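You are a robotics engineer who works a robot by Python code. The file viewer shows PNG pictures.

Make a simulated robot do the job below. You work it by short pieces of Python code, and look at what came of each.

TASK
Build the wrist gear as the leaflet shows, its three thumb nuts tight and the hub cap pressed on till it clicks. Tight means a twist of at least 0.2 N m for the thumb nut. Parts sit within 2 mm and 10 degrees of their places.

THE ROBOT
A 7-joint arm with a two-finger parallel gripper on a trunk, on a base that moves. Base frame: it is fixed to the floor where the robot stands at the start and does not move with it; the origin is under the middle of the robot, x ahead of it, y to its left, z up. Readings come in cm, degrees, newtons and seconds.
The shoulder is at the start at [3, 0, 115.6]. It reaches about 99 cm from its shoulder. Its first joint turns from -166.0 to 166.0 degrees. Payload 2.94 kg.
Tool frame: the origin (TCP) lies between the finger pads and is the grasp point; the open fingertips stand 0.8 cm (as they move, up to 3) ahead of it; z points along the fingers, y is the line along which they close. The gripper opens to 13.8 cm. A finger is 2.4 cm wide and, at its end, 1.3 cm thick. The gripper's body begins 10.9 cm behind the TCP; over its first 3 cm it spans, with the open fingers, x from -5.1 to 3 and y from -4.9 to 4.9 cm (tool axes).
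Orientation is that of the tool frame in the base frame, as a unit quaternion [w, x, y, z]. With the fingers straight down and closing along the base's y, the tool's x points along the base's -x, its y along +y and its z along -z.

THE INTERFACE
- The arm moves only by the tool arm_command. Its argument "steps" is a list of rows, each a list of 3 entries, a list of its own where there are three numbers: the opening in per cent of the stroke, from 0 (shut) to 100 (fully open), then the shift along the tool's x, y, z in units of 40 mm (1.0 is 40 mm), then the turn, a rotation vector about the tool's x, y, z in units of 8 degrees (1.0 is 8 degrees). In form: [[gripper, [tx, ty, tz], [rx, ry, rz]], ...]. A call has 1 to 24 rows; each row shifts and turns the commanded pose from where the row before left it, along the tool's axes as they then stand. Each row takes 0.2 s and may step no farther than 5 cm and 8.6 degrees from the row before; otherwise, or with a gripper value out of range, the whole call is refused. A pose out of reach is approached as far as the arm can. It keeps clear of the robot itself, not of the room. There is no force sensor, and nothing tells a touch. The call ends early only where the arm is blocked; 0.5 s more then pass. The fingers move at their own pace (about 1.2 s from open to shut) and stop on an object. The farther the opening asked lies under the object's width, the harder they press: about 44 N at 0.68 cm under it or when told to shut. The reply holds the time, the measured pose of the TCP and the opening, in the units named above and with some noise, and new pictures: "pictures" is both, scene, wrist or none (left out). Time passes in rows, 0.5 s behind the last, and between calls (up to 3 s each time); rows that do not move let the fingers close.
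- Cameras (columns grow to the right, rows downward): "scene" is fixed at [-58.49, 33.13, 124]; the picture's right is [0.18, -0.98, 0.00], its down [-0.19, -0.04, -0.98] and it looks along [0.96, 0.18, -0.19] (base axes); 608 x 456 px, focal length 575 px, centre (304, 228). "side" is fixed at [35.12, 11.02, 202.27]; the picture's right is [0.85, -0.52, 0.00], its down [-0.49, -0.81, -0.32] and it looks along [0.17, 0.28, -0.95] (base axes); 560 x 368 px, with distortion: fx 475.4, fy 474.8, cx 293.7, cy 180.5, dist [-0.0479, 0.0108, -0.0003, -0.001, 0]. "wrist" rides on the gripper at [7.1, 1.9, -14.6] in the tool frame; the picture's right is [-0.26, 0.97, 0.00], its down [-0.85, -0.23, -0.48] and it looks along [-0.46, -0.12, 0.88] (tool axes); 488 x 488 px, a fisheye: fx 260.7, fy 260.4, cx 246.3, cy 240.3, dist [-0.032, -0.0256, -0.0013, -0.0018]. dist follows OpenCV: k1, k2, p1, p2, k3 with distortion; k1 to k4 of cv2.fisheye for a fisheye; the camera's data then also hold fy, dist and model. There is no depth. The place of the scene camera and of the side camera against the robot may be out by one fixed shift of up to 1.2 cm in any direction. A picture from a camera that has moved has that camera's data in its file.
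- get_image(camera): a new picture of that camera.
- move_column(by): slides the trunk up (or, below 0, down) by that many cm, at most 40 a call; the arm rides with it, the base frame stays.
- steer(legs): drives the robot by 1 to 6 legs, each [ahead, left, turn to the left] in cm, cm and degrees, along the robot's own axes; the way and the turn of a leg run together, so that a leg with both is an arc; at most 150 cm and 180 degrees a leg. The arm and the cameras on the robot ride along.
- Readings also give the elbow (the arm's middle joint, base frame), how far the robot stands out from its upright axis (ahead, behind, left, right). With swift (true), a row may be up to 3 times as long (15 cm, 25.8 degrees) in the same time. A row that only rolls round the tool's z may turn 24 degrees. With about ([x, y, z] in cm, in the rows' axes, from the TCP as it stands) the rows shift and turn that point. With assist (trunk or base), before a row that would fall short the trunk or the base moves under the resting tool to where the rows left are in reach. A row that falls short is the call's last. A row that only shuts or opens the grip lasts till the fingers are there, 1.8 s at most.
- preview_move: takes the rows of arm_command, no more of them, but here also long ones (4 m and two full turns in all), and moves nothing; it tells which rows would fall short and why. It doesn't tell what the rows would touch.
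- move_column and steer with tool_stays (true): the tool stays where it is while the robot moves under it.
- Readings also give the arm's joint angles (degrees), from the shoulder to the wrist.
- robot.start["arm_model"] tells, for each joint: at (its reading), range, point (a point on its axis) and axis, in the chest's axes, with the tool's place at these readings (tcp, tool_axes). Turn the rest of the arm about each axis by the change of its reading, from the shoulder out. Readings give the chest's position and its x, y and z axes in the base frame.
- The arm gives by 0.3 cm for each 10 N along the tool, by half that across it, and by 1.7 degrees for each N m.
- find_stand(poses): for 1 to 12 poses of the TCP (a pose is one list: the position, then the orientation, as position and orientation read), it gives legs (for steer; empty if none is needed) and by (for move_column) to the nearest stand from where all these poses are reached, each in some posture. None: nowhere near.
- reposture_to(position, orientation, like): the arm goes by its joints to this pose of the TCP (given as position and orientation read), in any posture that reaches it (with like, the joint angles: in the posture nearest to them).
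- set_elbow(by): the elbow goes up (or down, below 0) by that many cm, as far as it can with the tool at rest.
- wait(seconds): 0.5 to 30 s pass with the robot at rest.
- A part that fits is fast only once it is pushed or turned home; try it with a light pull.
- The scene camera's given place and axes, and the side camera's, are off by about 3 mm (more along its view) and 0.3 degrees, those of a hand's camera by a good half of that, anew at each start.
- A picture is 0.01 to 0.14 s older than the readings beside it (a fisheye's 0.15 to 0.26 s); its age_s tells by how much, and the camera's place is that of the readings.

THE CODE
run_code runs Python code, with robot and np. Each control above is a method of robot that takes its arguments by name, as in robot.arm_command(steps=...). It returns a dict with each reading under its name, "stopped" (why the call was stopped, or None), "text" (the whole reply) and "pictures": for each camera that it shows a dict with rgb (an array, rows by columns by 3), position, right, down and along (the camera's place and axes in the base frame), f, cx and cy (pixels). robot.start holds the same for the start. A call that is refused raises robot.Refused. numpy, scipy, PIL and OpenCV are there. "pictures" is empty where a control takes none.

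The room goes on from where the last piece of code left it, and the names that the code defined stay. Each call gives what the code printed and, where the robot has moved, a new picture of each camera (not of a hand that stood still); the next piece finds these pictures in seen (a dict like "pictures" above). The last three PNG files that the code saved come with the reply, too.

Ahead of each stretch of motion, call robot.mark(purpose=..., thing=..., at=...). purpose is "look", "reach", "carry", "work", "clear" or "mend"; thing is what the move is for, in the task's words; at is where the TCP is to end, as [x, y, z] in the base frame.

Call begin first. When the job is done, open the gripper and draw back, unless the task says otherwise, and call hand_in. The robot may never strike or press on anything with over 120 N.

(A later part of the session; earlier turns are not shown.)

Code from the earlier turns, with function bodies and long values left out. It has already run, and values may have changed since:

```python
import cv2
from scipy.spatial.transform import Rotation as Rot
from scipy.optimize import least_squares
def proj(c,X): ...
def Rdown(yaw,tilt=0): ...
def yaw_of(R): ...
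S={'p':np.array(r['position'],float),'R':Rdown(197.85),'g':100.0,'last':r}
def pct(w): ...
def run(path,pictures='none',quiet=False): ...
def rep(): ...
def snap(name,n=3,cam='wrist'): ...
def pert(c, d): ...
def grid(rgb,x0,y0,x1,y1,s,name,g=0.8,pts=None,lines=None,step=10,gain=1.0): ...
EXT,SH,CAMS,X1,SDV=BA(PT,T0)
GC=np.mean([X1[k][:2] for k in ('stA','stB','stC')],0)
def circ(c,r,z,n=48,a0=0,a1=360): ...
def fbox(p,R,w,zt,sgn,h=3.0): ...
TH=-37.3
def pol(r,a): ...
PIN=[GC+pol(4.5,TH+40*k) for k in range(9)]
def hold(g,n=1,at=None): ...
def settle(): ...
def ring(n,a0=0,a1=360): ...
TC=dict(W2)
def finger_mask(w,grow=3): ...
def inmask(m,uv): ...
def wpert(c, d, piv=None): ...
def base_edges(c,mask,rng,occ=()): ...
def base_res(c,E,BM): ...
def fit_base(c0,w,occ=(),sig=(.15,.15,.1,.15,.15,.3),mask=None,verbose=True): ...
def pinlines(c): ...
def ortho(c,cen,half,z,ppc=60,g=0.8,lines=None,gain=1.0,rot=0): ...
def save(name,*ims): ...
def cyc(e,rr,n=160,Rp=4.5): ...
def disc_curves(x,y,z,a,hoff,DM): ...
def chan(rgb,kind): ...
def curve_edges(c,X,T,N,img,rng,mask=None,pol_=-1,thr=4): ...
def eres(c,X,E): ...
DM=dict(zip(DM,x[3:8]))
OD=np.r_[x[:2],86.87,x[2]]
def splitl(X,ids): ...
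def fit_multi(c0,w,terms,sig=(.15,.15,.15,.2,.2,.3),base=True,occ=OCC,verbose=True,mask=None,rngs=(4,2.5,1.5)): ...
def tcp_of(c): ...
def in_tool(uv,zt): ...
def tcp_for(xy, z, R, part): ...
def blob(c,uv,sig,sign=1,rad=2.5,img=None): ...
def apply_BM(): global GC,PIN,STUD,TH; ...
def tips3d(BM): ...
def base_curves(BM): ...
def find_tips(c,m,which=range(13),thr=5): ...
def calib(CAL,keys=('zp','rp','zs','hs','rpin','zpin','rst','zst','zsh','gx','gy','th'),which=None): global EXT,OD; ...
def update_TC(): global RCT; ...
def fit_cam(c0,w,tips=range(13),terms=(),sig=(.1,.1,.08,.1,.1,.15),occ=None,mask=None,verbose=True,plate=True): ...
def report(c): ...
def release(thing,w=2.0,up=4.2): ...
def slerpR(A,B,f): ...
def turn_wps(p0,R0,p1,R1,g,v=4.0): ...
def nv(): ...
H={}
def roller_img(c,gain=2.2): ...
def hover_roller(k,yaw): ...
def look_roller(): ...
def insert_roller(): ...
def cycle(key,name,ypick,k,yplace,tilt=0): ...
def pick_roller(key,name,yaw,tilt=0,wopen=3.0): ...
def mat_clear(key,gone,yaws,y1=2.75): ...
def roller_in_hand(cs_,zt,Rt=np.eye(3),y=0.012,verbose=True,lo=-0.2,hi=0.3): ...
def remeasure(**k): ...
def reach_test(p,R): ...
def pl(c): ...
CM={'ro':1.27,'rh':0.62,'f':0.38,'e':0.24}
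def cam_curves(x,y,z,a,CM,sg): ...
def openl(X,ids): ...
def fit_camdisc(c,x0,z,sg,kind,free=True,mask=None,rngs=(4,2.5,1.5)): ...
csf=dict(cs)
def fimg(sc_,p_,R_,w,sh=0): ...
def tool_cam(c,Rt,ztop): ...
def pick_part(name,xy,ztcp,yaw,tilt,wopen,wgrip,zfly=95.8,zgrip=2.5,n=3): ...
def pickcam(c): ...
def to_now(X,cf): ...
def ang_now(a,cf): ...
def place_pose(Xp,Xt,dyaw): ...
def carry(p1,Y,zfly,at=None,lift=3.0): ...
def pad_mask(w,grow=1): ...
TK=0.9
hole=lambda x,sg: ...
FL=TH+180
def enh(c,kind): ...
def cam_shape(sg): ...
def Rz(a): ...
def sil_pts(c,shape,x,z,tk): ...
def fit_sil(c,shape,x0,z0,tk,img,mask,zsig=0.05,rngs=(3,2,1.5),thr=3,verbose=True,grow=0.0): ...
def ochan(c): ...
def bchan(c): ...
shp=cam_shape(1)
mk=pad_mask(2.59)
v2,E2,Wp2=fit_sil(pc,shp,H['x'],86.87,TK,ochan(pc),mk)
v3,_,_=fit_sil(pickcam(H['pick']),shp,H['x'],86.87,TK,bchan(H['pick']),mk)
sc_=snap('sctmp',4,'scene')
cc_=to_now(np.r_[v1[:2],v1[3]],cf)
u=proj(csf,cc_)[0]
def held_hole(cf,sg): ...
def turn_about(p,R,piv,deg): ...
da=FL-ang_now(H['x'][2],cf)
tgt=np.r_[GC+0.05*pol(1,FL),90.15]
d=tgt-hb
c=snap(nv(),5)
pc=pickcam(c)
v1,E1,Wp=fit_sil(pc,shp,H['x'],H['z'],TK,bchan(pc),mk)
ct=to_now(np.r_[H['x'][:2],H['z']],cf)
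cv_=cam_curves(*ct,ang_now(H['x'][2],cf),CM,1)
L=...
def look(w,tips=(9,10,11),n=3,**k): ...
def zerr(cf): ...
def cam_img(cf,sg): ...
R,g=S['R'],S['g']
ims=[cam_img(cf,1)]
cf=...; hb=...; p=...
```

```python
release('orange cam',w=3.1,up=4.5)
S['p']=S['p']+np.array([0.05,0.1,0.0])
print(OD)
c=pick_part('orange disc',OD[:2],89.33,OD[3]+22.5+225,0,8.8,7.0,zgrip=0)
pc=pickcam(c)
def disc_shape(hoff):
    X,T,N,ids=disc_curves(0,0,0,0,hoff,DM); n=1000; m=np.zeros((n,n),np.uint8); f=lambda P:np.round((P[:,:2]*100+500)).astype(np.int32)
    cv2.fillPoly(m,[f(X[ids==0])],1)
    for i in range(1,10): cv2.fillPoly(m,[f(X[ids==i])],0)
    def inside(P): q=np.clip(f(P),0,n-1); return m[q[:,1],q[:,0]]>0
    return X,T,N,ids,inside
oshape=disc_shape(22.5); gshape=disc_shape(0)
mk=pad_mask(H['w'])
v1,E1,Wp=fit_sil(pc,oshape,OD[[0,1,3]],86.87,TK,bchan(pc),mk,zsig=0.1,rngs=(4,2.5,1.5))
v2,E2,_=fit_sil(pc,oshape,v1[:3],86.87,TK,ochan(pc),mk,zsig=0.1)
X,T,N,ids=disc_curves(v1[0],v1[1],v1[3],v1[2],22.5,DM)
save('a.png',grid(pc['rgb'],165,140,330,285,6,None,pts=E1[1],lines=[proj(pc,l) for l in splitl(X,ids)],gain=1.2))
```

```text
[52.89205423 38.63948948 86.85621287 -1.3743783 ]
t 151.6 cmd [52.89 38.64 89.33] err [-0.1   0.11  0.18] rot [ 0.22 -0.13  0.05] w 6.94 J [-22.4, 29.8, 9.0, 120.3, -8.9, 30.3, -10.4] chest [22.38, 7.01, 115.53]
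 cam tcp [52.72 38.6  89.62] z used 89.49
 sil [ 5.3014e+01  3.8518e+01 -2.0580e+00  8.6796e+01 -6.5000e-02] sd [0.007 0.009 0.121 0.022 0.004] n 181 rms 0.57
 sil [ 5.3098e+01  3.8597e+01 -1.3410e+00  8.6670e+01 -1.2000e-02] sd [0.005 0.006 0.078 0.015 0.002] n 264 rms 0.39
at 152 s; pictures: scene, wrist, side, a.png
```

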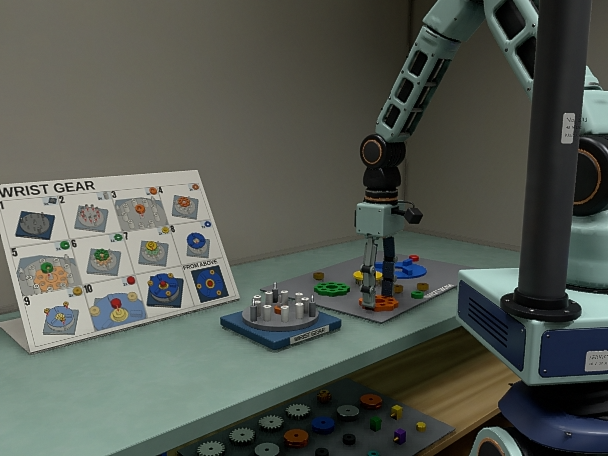

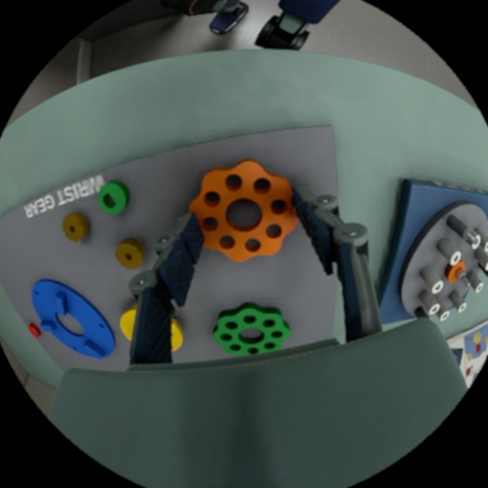

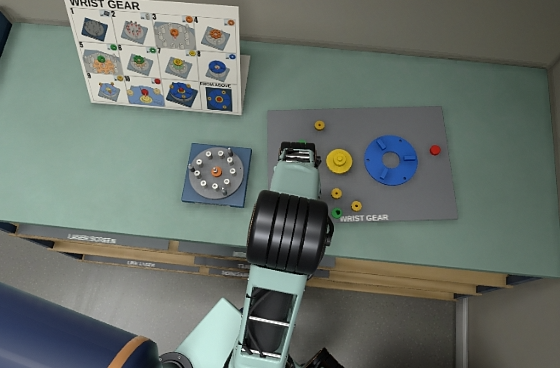

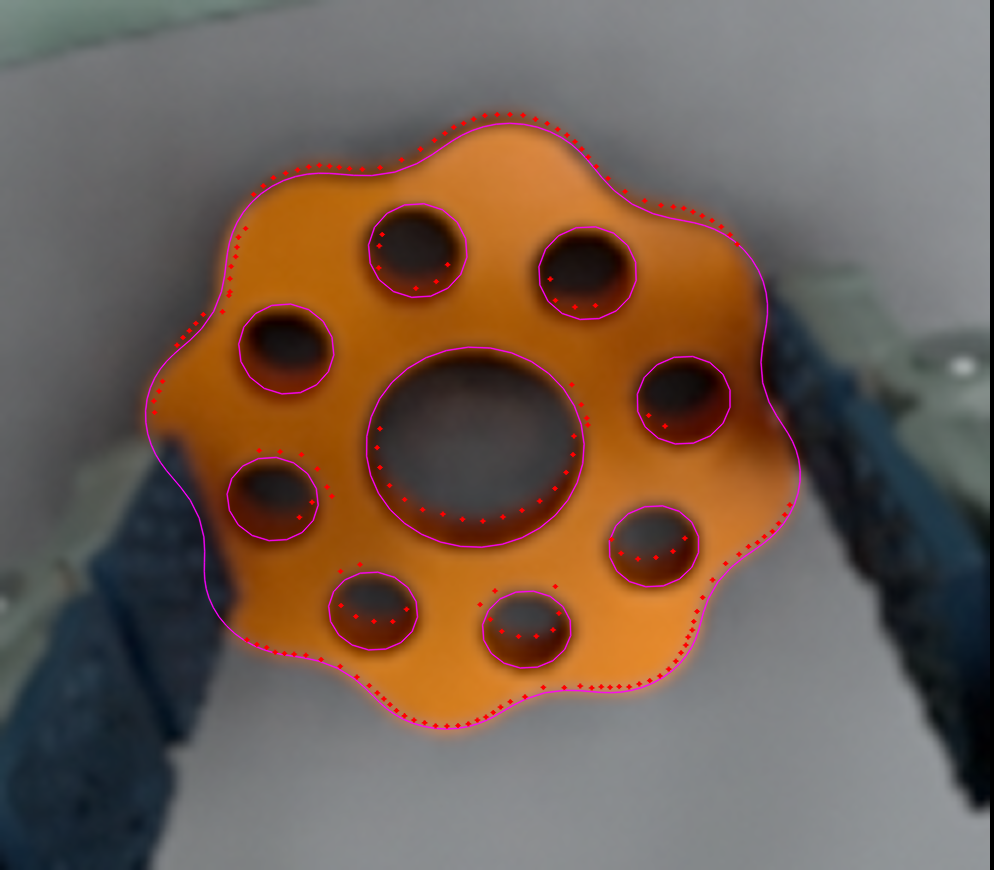

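```python
settle(); rep(); c=snap(nv(),4)
X,T,N,ids=disc_curves(*OD,22.5,DM); odterm=(X,T,N,'o',0.3)
cf=fit_multi(pert(c,EXT),7.0,[odterm],mask=pad_mask(7.0,2)|(finger_mask(7.0)&(np.mgrid[:488,:488][0]>260))); p_,R_=report(cf)
sc_=snap('sctmp',4,'scene'); u=proj(csf,p_+R_@[0,0,2.6])[0]
L=[proj(csf,fbox(p_+R_@[0.1,0,0],R_,6.94,2.8,s_)) for s_ in (1,-1)]+[(proj(csf,X[ids==0]),(0,255,255))]
save('a.png',grid(sc_['rgb'],u[0]-26,u[1]-20,u[0]+26,u[1]+14,14,None,gain=1.4),grid(sc_['rgb'],u[0]-26,u[1]-20,u[0]+26,u[1]+14,14,None,gain=1.4,lines=L))
L=[proj(TC,fbox(np.array([0.1,0,0]),np.eye(3),6.94,2.8,s_)) for s_ in (1,-1)]
grid(cf['rgb'],165,165,330,265,7,'b.png',lines=L+[(proj(cf,X[ids==0]),(0,255,255))],gain=1.5)
```

```text
t 152.1 cmd [52.89 38.64 89.33] err [-0.1   0.11  0.18] rot [ 0.22 -0.13  0.05] w 6.94 J [-22.4, 29.8, 9.0, 120.3, -8.9, 30.3, -10.4] chest [22.38, 7.01, 115.53]
d [-0.042  0.11  -0.078  0.075 -0.046 -0.172] [(272, np.float64(0.2))] [(60, np.float64(0.17), np.float64(-0.11)), (14, np.float64(0.62), np.float64(-0.57))]
 true tcp [52.709 38.724 89.558] -cmd [-0.183  0.085  0.228] rot [ 0.11 -0.16 -0.03]
at 152 s; pictures: scene, wrist, side, a.png, b.png
```

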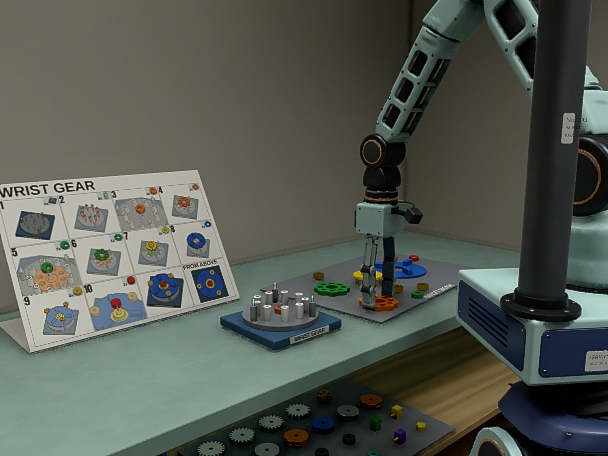

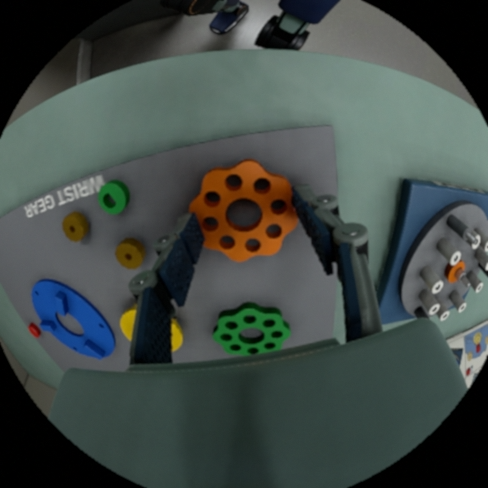

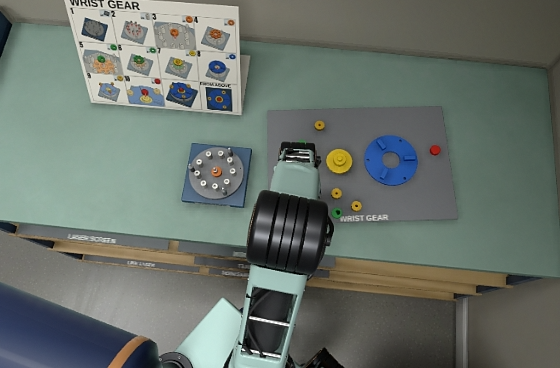

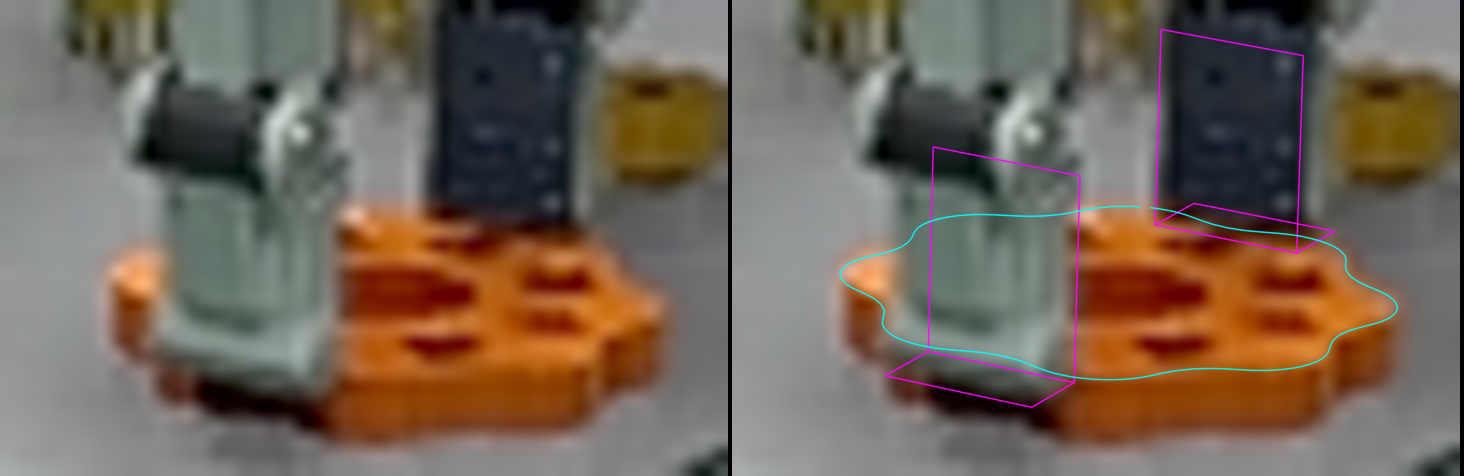

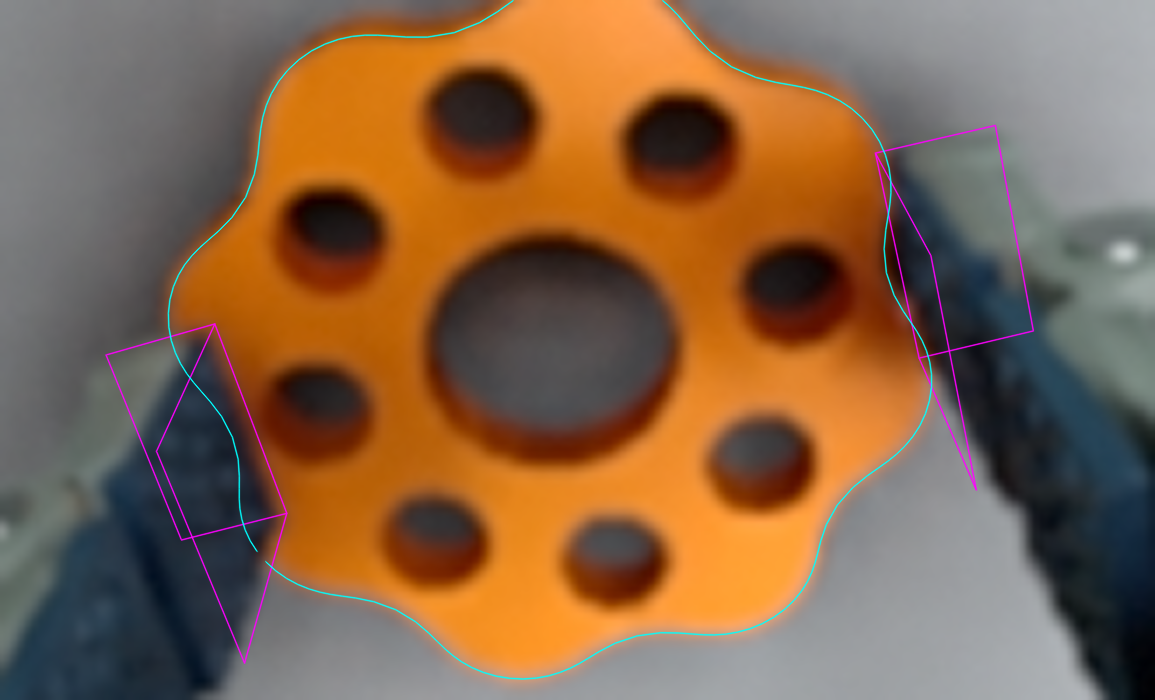

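```python
tgt=S['p']+[0.22,0.0,-0.48]; R=S['R']
robot.mark(purpose='mend',thing='orange disc',at=[float(v) for v in tgt])
run(hold(pct(8.5))+[(S['p']+(tgt-S['p'])*f,R,pct(8.5)) for f in (0.5,1.0)]+hold(pct(7.0),2,at=(tgt,R)))
c=snap(nv(),4); w=S['last']['gripper_width']
cf=fit_multi(pert(c,EXT),7.5,[odterm],mask=pad_mask(7.5,2)|(finger_mask(7.5)&(np.mgrid[:488,:488][0]>260))); p_,R_=report(cf)
H.update(pick=c,p=p_,Y=R_,w=w)
sc_=snap('sctmp',4,'scene'); u=proj(csf,p_+R_@[0,0,2.6])[0]
L=[proj(csf,fbox(p_+R_@[0.1,0,0],R_,w,2.57,s_)) for s_ in (1,-1)]+[(proj(csf,X[ids==0]),(0,255,255))]
save('a.png',grid(sc_['rgb'],u[0]-26,u[1]-20,u[0]+26,u[1]+14,12,None,gain=1.4,lines=L),grid(cf['rgb'],165,150,330,270,4,None,lines=[(proj(cf,X[ids==0]),(0,255,255))],gain=1.5))
```

```text
t 154.6 cmd [53.11 38.64 88.85] err [-0.13  0.07  0.65] rot [-0.01 -0.83 -0.11] w 7.06 J [-23.1, 30.1, 8.3, 120.2, -9.5, 29.9, -9.6] chest [22.18, 7.2, 115.61]
d [-0.419  0.14  -0.182  0.171 -0.303 -0.743] [(289, np.float64(0.62))] [(62, np.float64(0.36), np.float64(0.23)), (10, np.float64(0.81), np.float64(-0.38))]
 true tcp [52.664 38.726 89.302] -cmd [-0.448  0.086  0.452] rot [ 0.09 -1.01 -0.81]
at 155 s; pictures: scene, wrist, side, a.png
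```

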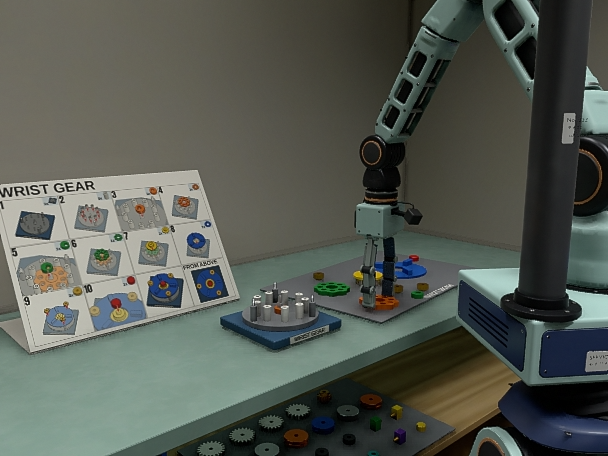

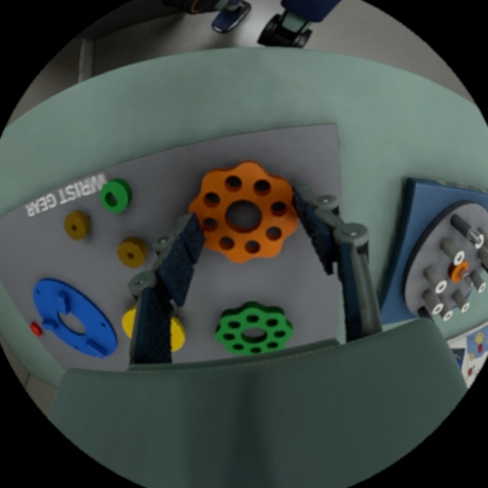

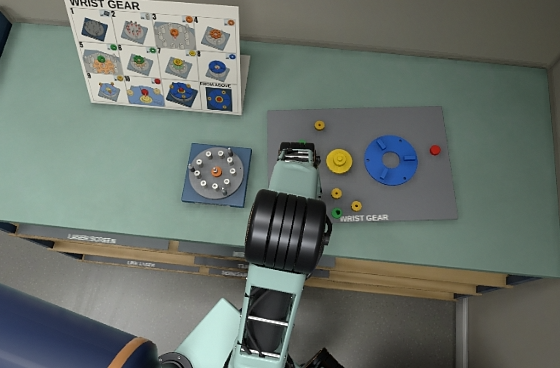

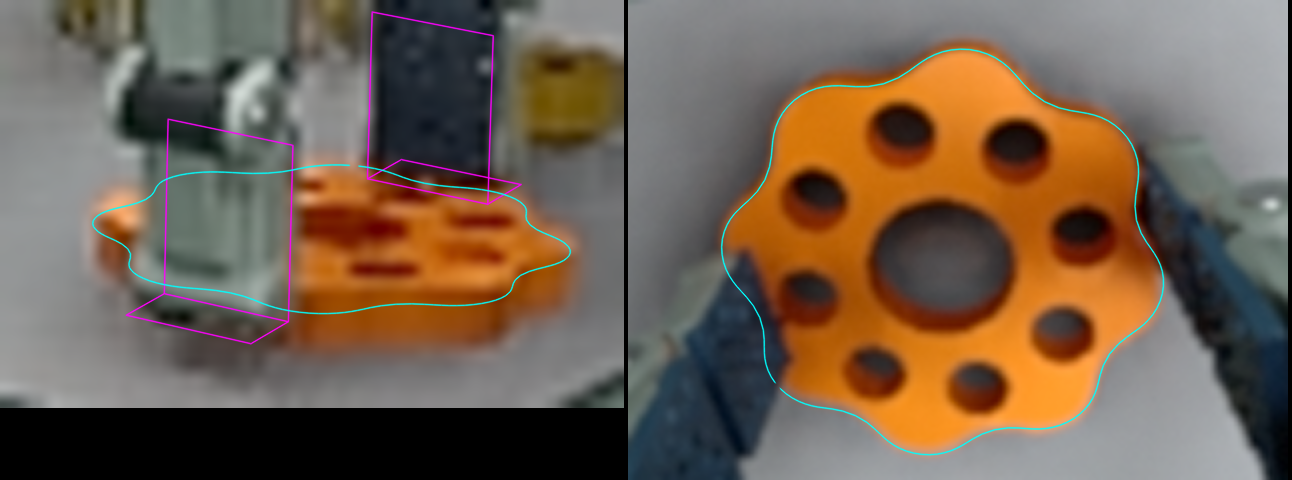

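```python
Rg=Rdown(OD[3]+22.5+225); tgt=S['p']+[0,0,1.1]
run([(S['p']+[0,0,0.6],S['R'],pct(7.0)),(tgt,S['R'],pct(7.0)),(tgt,S['R'],pct(7.0))]+hold(pct(9.0),1,at=(tgt,S['R'])),quiet=True)
settle(); rep(); c=snap(nv(),4)
cf=fit_cam(pert(c,EXT),9.0,tips=[9,10,11]); p_,R_=report(cf)
def fit_top(c,x0,z0,hoff,kind,mask=None,zsig=0.05,rngs=(6,3,1.5),tilt=False):
    v=np.r_[x0,z0,0,0]; X0,T0_,N0,ids=disc_curves(0,0,0,0,hoff,DM)
    Qf=lambda v:Rot.from_rotvec(np.radians([v[4],v[5],0])).as_matrix()@Rz(v[2])
    W=lambda v:X0@Qf(v).T+[v[0],v[1],v[3]]
    img=chan(c['rgb'],'o') if kind=='o' else (c['rgb'][...,1]*1.0).astype(np.float32)
    if kind=='o2': img=(c['rgb'][...,0]-0.5*c['rgb'][...,2]).astype(np.float32)
    if kind=='g2': img=(c['rgb'][...,1]-0.5*c['rgb'][...,0]).astype(np.float32)
    for rng in rngs:
        Q=Qf(v); E_=curve_edges(c,W(v),T0_@Q.T,N0@Q.T,img,rng,mask,thr=3)
        s=least_squares(lambda v:np.r_[eres(c,W(v),E_)/0.25,(v[3]-z0)/zsig,v[4:]/(3 if tilt else 0.01)],v,loss='soft_l1'); v=s.x
    print(' disc',v.round(3),'n',len(E_[0]),'rms',eres(c,W(v),E_).std().round(2)); return v,splitl(W(v),ids)
v,L=fit_top(cf,OD[[0,1,3]],86.87,22.5,'o2',pad_mask(9.0,2),zsig=0.2,tilt=True)
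grid(cf['rgb'],150,140,345,280,5,'a.png',lines=[proj(cf,l) for l in L]+[proj(TC,fbox(np.array([0.1,0,0]),np.eye(3),9.0,2.3,s_)) for s_ in (1,-1)],gain=1.3)
```

```text
t 156.2 cmd [53.11 38.64 89.95] err [-0.03  0.01  0.16] rot [-0.38  0.16 -0.11] w 8.97 J [-22.1, 29.4, 9.1, 119.5, -8.7, 31.9, -10.6] chest [22.27, 7.16, 115.67]
 fit d [ 0.07  0.12 -0.05 -0.1  -0.08 -0.12] rim 34 0.11 sq 18 0.62 tips 0 
 true tcp [53.029 38.805 90.114] -cmd [-0.083  0.165  0.164] rot [-0.37  0.01 -0.14]
 disc [ 5.3358e+01  3.8590e+01 -1.2360e+00  8.6847e+01 -4.5600e-01 -3.2000e-02] n 318 rms 0.17
at 156 s; pictures: scene, wrist, side, a.png
```

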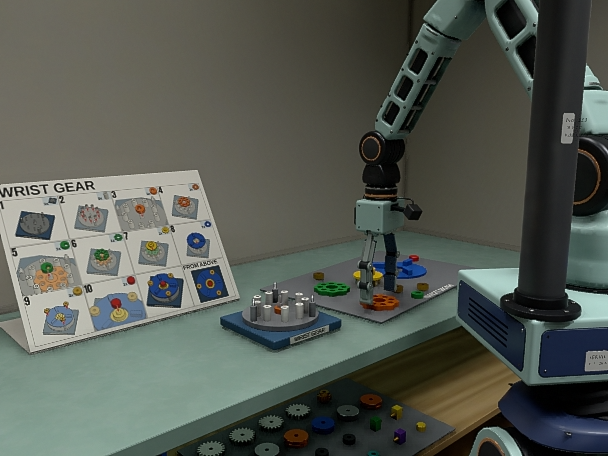

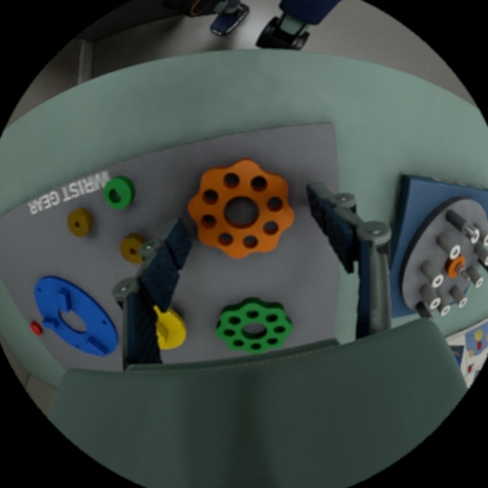

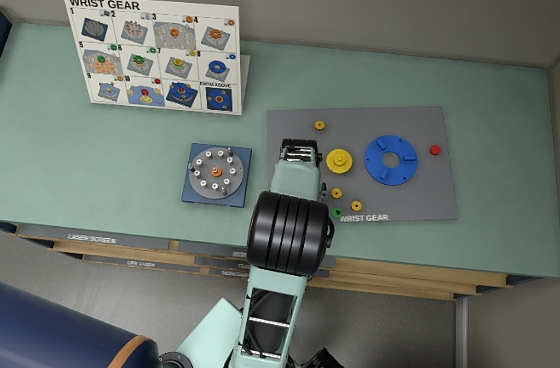

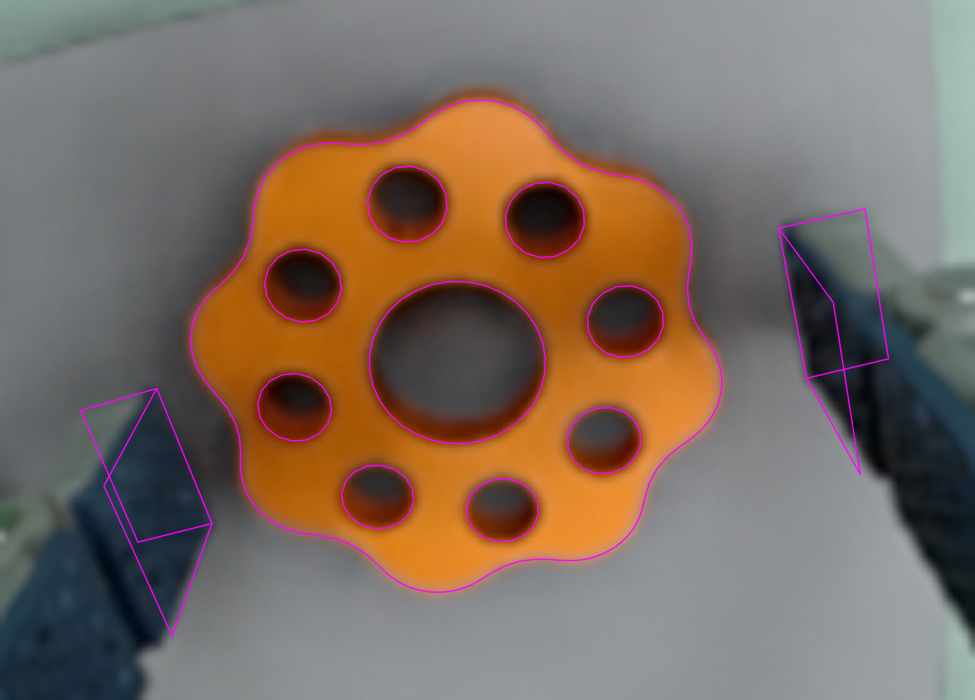

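```python
tgt=S['p']+[0.36,-0.15,-1.14]; R=S['R']
robot.mark(purpose='mend',thing='orange disc',at=[float(a) for a in tgt])
run([(S['p']+(tgt-S['p'])*[f2,f2,f],R,pct(9.0)) for f,f2 in ((0.3,0.7),(0.75,1),(1,1),(1,1))]+hold(pct(7.0),2,at=(tgt,R)))
c=snap(nv(),4); w=S['last']['gripper_width']
cf=fit_cam(pert(c,EXT),7.5,tips=[9,10,11]); p_,R_=report(cf)
v,L=fit_top(cf,v[:3],86.87,22.5,'o2',pad_mask(7.5,2),zsig=0.2,tilt=True)
H.update(pick=c,p=p_,Y=R_,w=w)
sc_=snap('sctmp',4,'scene'); u=proj(csf,p_+R_@[0,0,2.6])[0]
L2=[proj(csf,fbox(p_+R_@[0.1,0,0],R_,w,2.55,s_)) for s_ in (1,-1)]+[(proj(csf,L[0]),(0,255,255))]
save('a.png',grid(sc_['rgb'],u[0]-26,u[1]-20,u[0]+26,u[1]+14,12,None,gain=1.4,lines=L2),grid(cf['rgb'],165,150,330,270,4,None,lines=[(proj(cf,L[0]),(0,255,255))],gain=1.5))
```

```text
t 158.5 cmd [53.47 38.49 88.81] err [-0.05  0.06  0.03] rot [-0.32  0.07 -0.11] w 7.47 J [-22.0, 31.1, 8.7, 119.5, -9.2, 30.2, -10.7] chest [22.27, 7.16, 115.67]
 fit d [-0.    0.02 -0.09 -0.05 -0.03 -0.01] rim 46 0.09 sq 10 0.8 tips 0 
 true tcp [53.398 38.505 88.931] -cmd [-0.074  0.015  0.121] rot [-0.3  -0.04 -0.02]
 disc [53.386 38.507 -1.377 86.967 -0.492  0.277] n 275 rms 0.2
at 159 s; pictures: scene, wrist, side, a.png
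```

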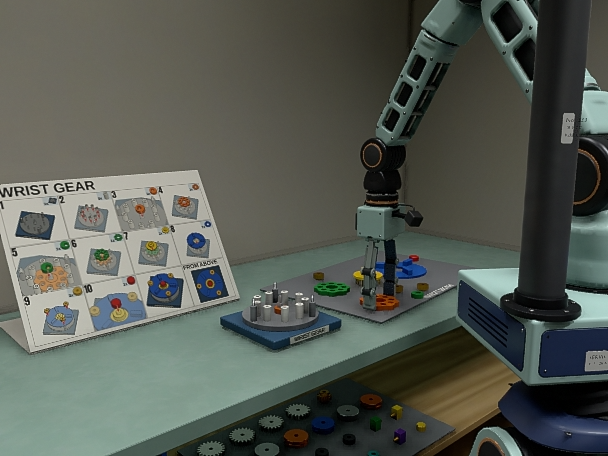

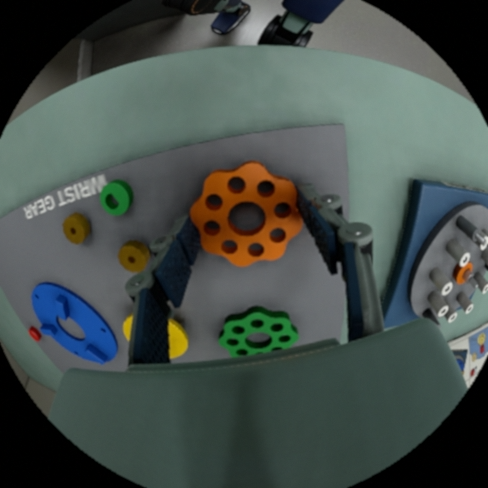

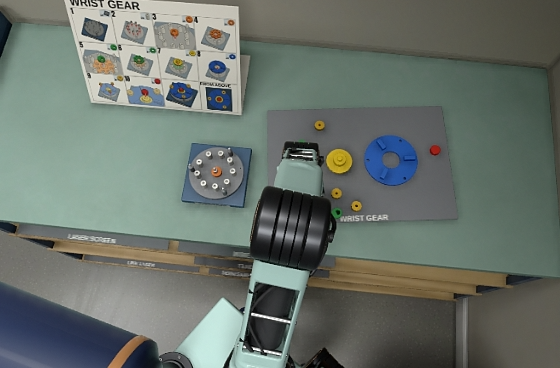

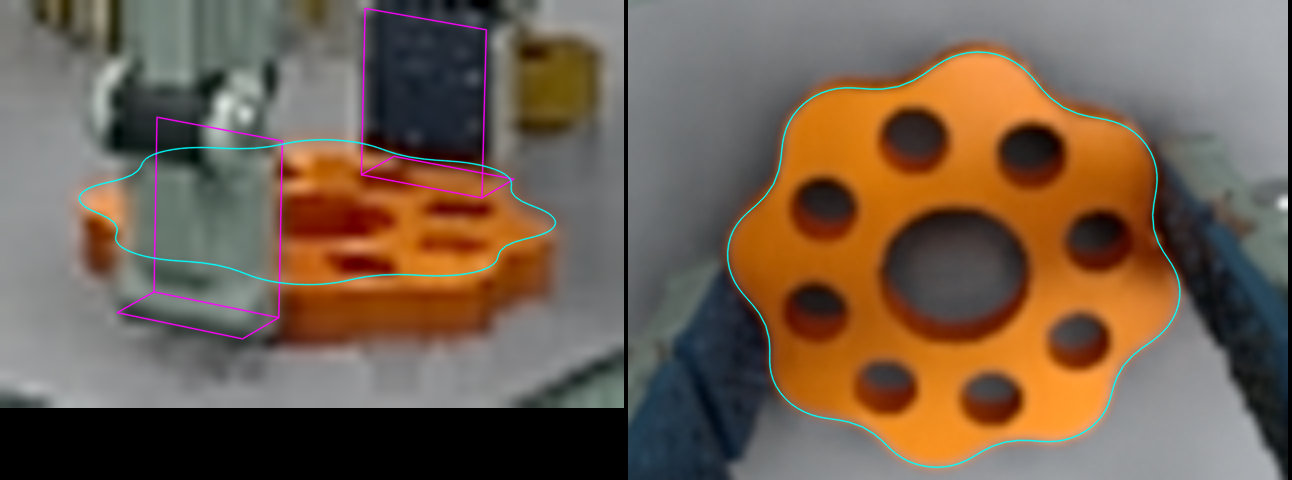

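```python
H['x']=v[:3].copy(); H['z']=v[3]; H['name']='orange disc'
ODT=np.r_[GC+0.24*pol(1,TH)]; AT=TH+22.5
def wrap(a,m=45): return (a+m/2)%m-m/2
p1,Y=place_pose(np.r_[v[:2],v[3]-TK],np.r_[ODT,91.1],wrap(AT-v[2])); Y=Rdown(yaw_of(Y)); p1=p1+[0.0,0,-0.08]; print(p1,yaw_of(Y))
carry(p1,Y,95.8,at=p1-[0,0,0.7],lift=2.5)
def disc_mask(cf,w):
    m=(finger_mask(w)).astype(np.uint8); P=proj(pickcam(cf),np.r_[circ(H['x'],4.15,H['z']),circ(H['x'],4.15,H['z']-TK)])
    cv2.fillConvexPoly(m,cv2.convexHull(P.astype(np.int32)),1); return m>0
def disc_look(hoff,kind,tgt,at):
    c=snap(nv(),4); w=H['w']
    cf=fit_cam(pert(c,EXT),w,tips=[9,10,11],mask=disc_mask(c,w)); report(cf); H['cf']=cf
    v,L=fit_top(pickcam(c),H['x'],H['z'],hoff,kind,pad_mask(w,2),zsig=0.1,tilt=True,rngs=(3,2,1.5)); H['v']=v
    ct=to_now(np.r_[v[:2],v[3]],cf); a=ang_now(v[2],cf); print(' disc top',ct.round(3),'off',(ct[:2]-tgt).round(3),'turn',wrap(at-a).round(2))
    H['ct']=ct; H['da']=wrap(at-a)
    save('a.png',grid(cf['rgb'],140,110,355,320,5,None,lines=[proj(pickcam(c),l) for l in L]+[(proj(cf,circ(q,0.7,90.65)),(0,255,255)) for q in PIN],gain=1.2))
    return cf
cf=disc_look(22.5,'o2',ODT,AT)
```

```text
[39.31982107 55.49259854 93.88399828] 232.64382815668466
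t 161.5 cmd [39.32 55.49 93.88] err [-0.1   0.08  0.04] rot [ 0.    0.   -0.08] w 7.47 J [-48.2, 33.8, 9.6, 102.3, -7.6, 44.5, 27.0] chest [22.27, 7.16, 115.67]
 fit d [-0.01 -0.   -0.03  0.12 -0.01 -0.05] rim 66 0.2 sq 69 0.24 tips 2 0.22
 true tcp [39.212 55.537 93.894] -cmd [-0.108  0.044  0.01 ] rot [ 0.18  0.02 -0.04]
 disc [53.383 38.502 -1.48  86.985 -0.957  0.175] n 251 rms 0.37
 disc top [39.197 55.554 91.948] off [-0.112  0.056] turn 0.14
at 162 s; pictures: scene, wrist, side, a.png
```

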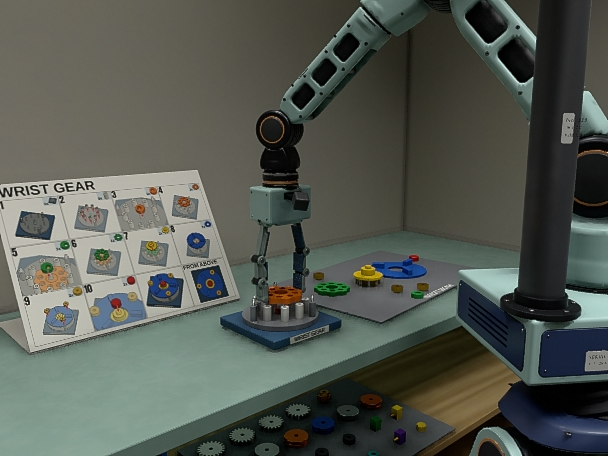

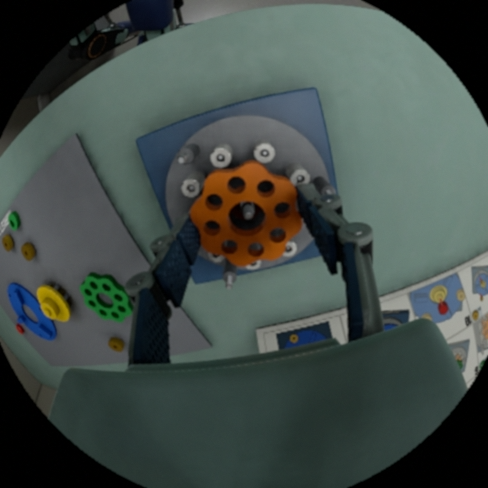

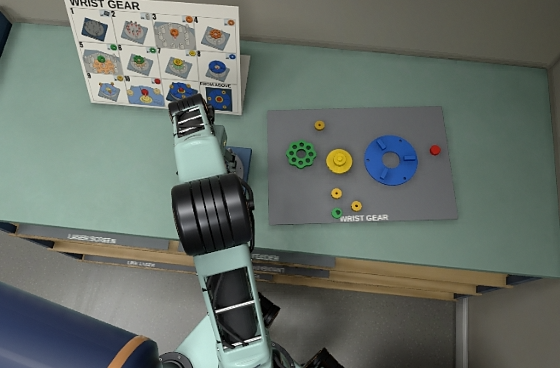

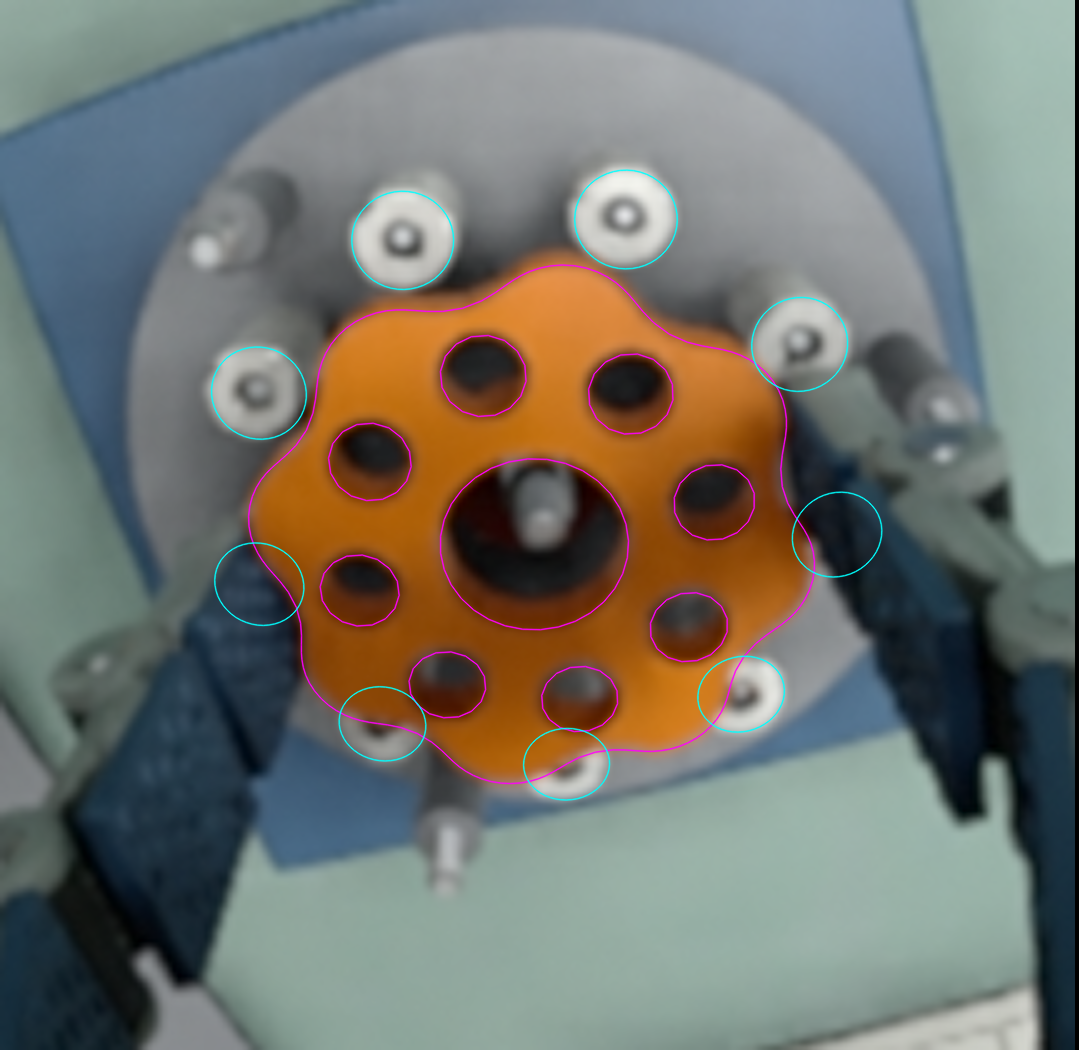

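```python
def disc_down(tgt,dz):
    cf=H['cf']; ct=H['ct']; p,R=turn_about(S['p'],S['R'],S['p']+(ct-tcp_of(cf)[0]),H['da']); d=tgt-ct[:2]; g=S['g']
    run([(p+np.r_[d,-z],R,g) for z in (0.05,0.2,0.45,dz)],quiet=True); settle(); rep()
disc_down(ODT,0.66); cf=disc_look(22.5,'o2',ODT,AT)
```

```text
t 163.0 cmd [39.43 55.44 93.22] err [-0.07  0.09  0.13] rot [ 0.1   0.05 -0.22] w 7.47 J [-48.1, 34.4, 9.5, 102.4, -7.7, 43.9, 26.8] chest [22.26, 7.12, 115.67]
 fit d [ 0.13 -0.14 -0.11  0.03 -0.03  0.03] rim 65 0.23 sq 69 0.22 tips 2 0.32
 true tcp [39.441 55.451 93.387] -cmd [0.01  0.014 0.163] rot [ 0.17 -0.07 -0.25]
 disc [ 5.3393e+01  3.8510e+01 -1.4140e+00  8.6962e+01 -8.9500e-01  5.7000e-02] n 262 rms 0.41
 disc top [39.441 55.474 91.418] off [ 0.132 -0.024] turn 0.15
at 163 s; pictures: scene, wrist, side, a.png
```

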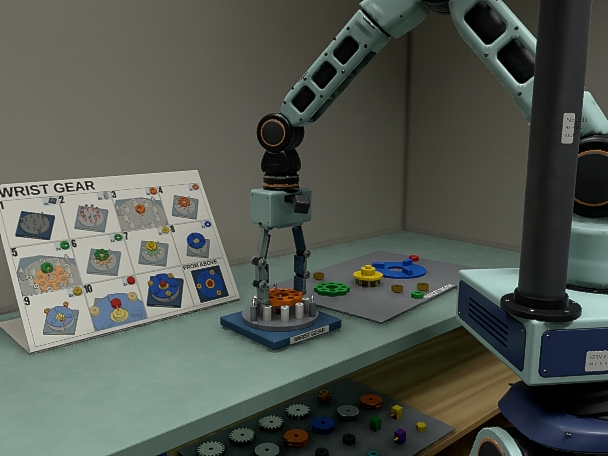

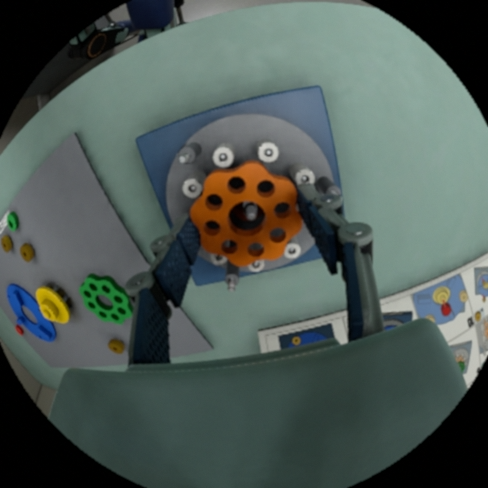

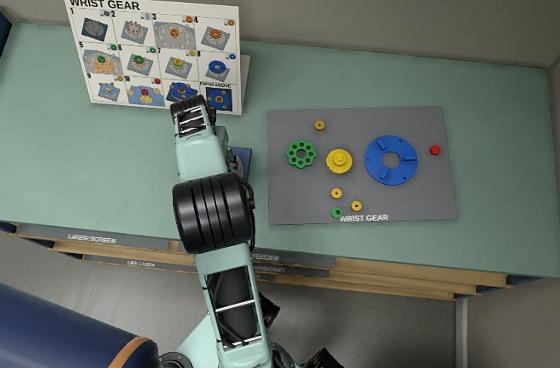

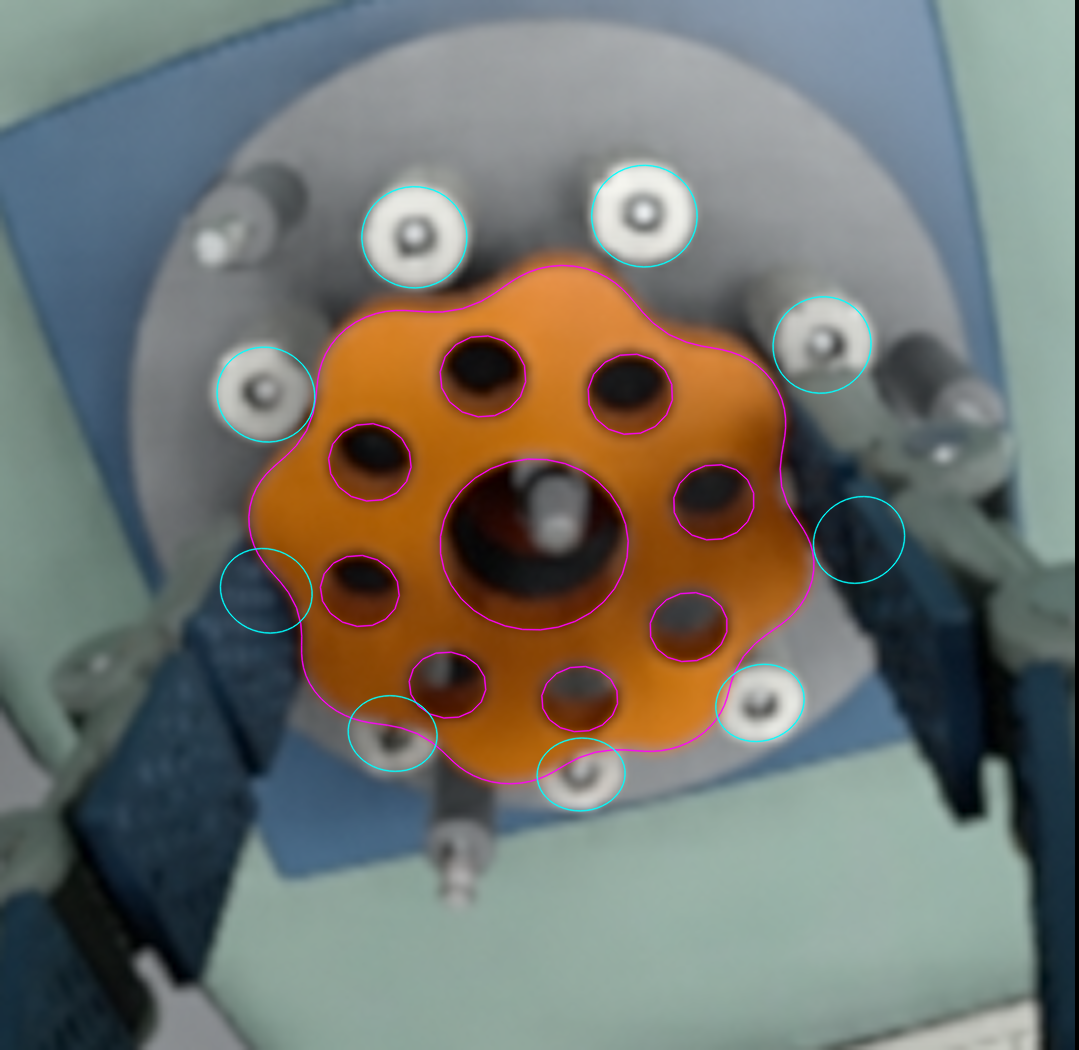

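```python
run([(S['p']+[-0.10,0.02,0.0],S['R'],S['g'])],quiet=True); settle(); rep(); cf=disc_look(22.5,'o2',ODT,AT)
sc_=snap('sctmp',4,'scene'); p_,R_=tcp_of(cf); u=proj(csf,np.r_[GC,91])[0]
X,_,_,ids=disc_curves(*H['ct'],AT,22.5,DM)
L2=[proj(csf,fbox(p_+R_@[0.1,0,0],R_,7.47,2.55,s_)) for s_ in (1,-1)]+[(proj(csf,X[ids==0]-[0,0,d]),(0,255,255)) for d in (0,0.9)]
save('a.png',grid(sc_['rgb'],u[0]-34,u[1]-16,u[0]+34,u[1]+18,10,None,gain=1.3),grid(sc_['rgb'],u[0]-34,u[1]-16,u[0]+34,u[1]+18,10,None,gain=1.3,lines=L2))
```

```text
t 163.9 cmd [39.33 55.46 93.22] err [0.03 0.06 0.13] rot [ 0.1   0.05 -0.22] w 7.47 J [-48.2, 34.3, 9.4, 102.5, -7.8, 43.7, 26.9] chest [22.27, 7.13, 115.67]
 fit d [ 0.13 -0.14 -0.1   0.03 -0.03  0.04] rim 67 0.22 sq 69 0.21 tips 2 0.35
 true tcp [39.436 55.448 93.393] -cmd [ 0.104 -0.008  0.169] rot [ 0.22 -0.12 -0.25]
 disc [ 5.3392e+01  3.8508e+01 -1.4350e+00  8.6970e+01 -9.3700e-01  8.5000e-02] n 264 rms 0.39
 disc top [39.436 55.471 91.433] off [ 0.127 -0.027] turn 0.17
at 164 s; pictures: scene, wrist, side, a.png
```

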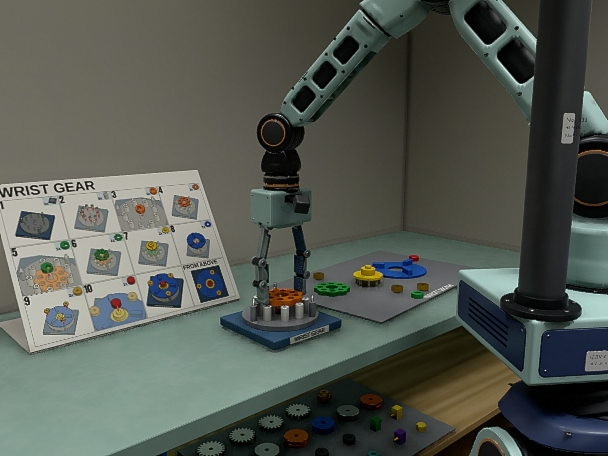

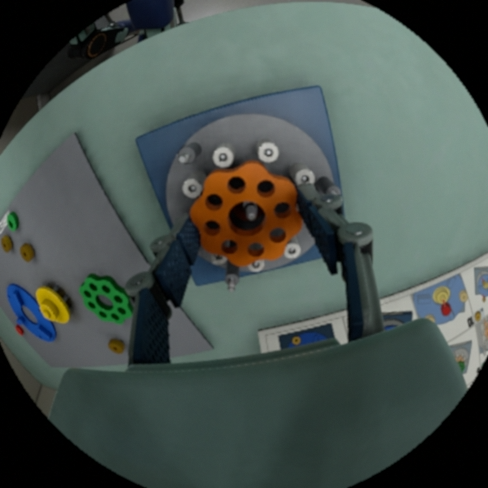

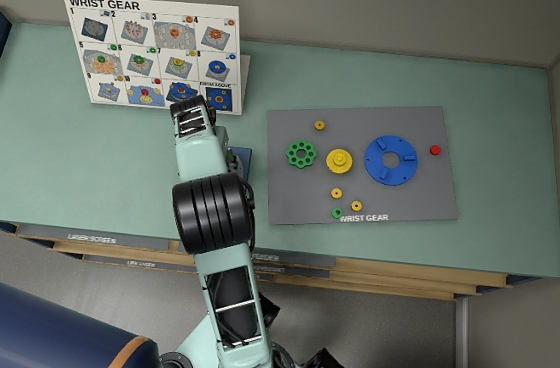

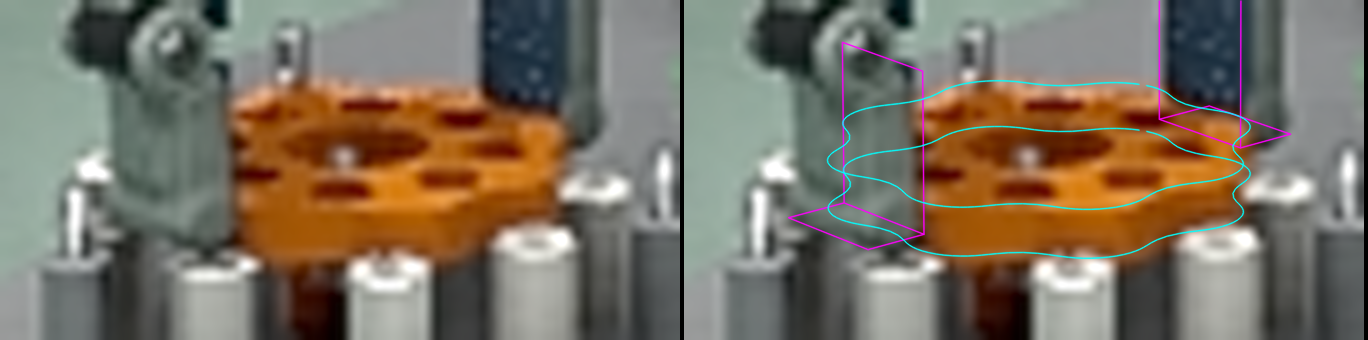

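```python
run([(S['p']+[-0.02,0.0,0.27],S['R'],S['g'])],quiet=True); settle(); rep(); cf=disc_look(22.5,'o2',ODT,AT)
import os; os.remove('a.png')
```

```text
t 165.0 cmd [39.31 55.46 93.49] err [-0.06 -0.07 -0.07] rot [ 0.1   0.05 -0.16] w 7.47 J [-48.1, 34.1, 9.6, 102.5, -7.7, 43.9, 26.9] chest [22.27, 7.16, 115.67]
 fit d [ 0.12 -0.02 -0.14  0.02 -0.06  0.01] rim 65 0.21 sq 70 0.25 tips 1 0.11
 true tcp [39.292 55.435 93.492] -cmd [-0.019 -0.021 -0.002] rot [ 0.07  0.01 -0.17]
 disc [ 5.3390e+01  3.8509e+01 -1.4020e+00  8.6965e+01 -8.5600e-01  6.3000e-02] n 263 rms 0.38
 disc top [39.286 55.454 91.527] off [-0.022 -0.044] turn 0.05
at 165 s; pictures: scene, wrist, side
```

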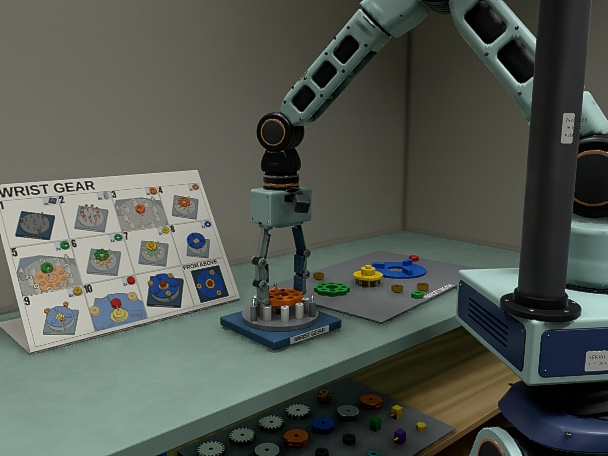

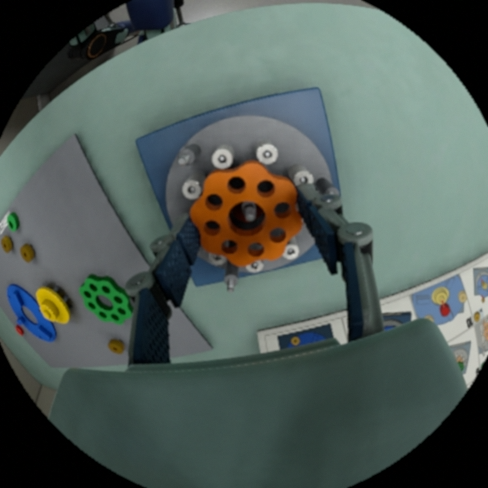

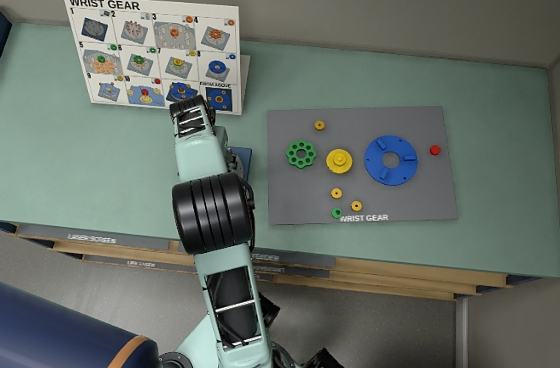

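```python
p=S['p']+[0.0,0.035,0]; run([(p-[0,0,z],S['R'],S['g']) for z in (0.15,0.36)],quiet=True); settle(); rep(); cf=disc_look(22.5,'o2',ODT,AT); os.remove('a.png')
```

```text
t 166.1 cmd [39.31 55.49 93.13] err [-0.01  0.02  0.28] rot [ 0.1   0.05 -0.16] w 7.47 J [-48.2, 34.4, 9.5, 102.3, -7.8, 43.9, 27.0] chest [22.37, 7.0, 115.49]
 fit d [ 0.07 -0.08 -0.1   0.05 -0.08  0.01] rim 64 0.23 sq 71 0.29 tips 1 0.15
 true tcp [39.305 55.452 93.399] -cmd [-0.007 -0.039  0.265] rot [ 0.01  0.02 -0.13]
 disc [53.392 38.512 -1.38  86.96  -0.788  0.094] n 262 rms 0.37
 disc top [39.301 55.472 91.429] off [-0.007 -0.026] turn -0.01
at 166 s; pictures: scene, wrist, side
```

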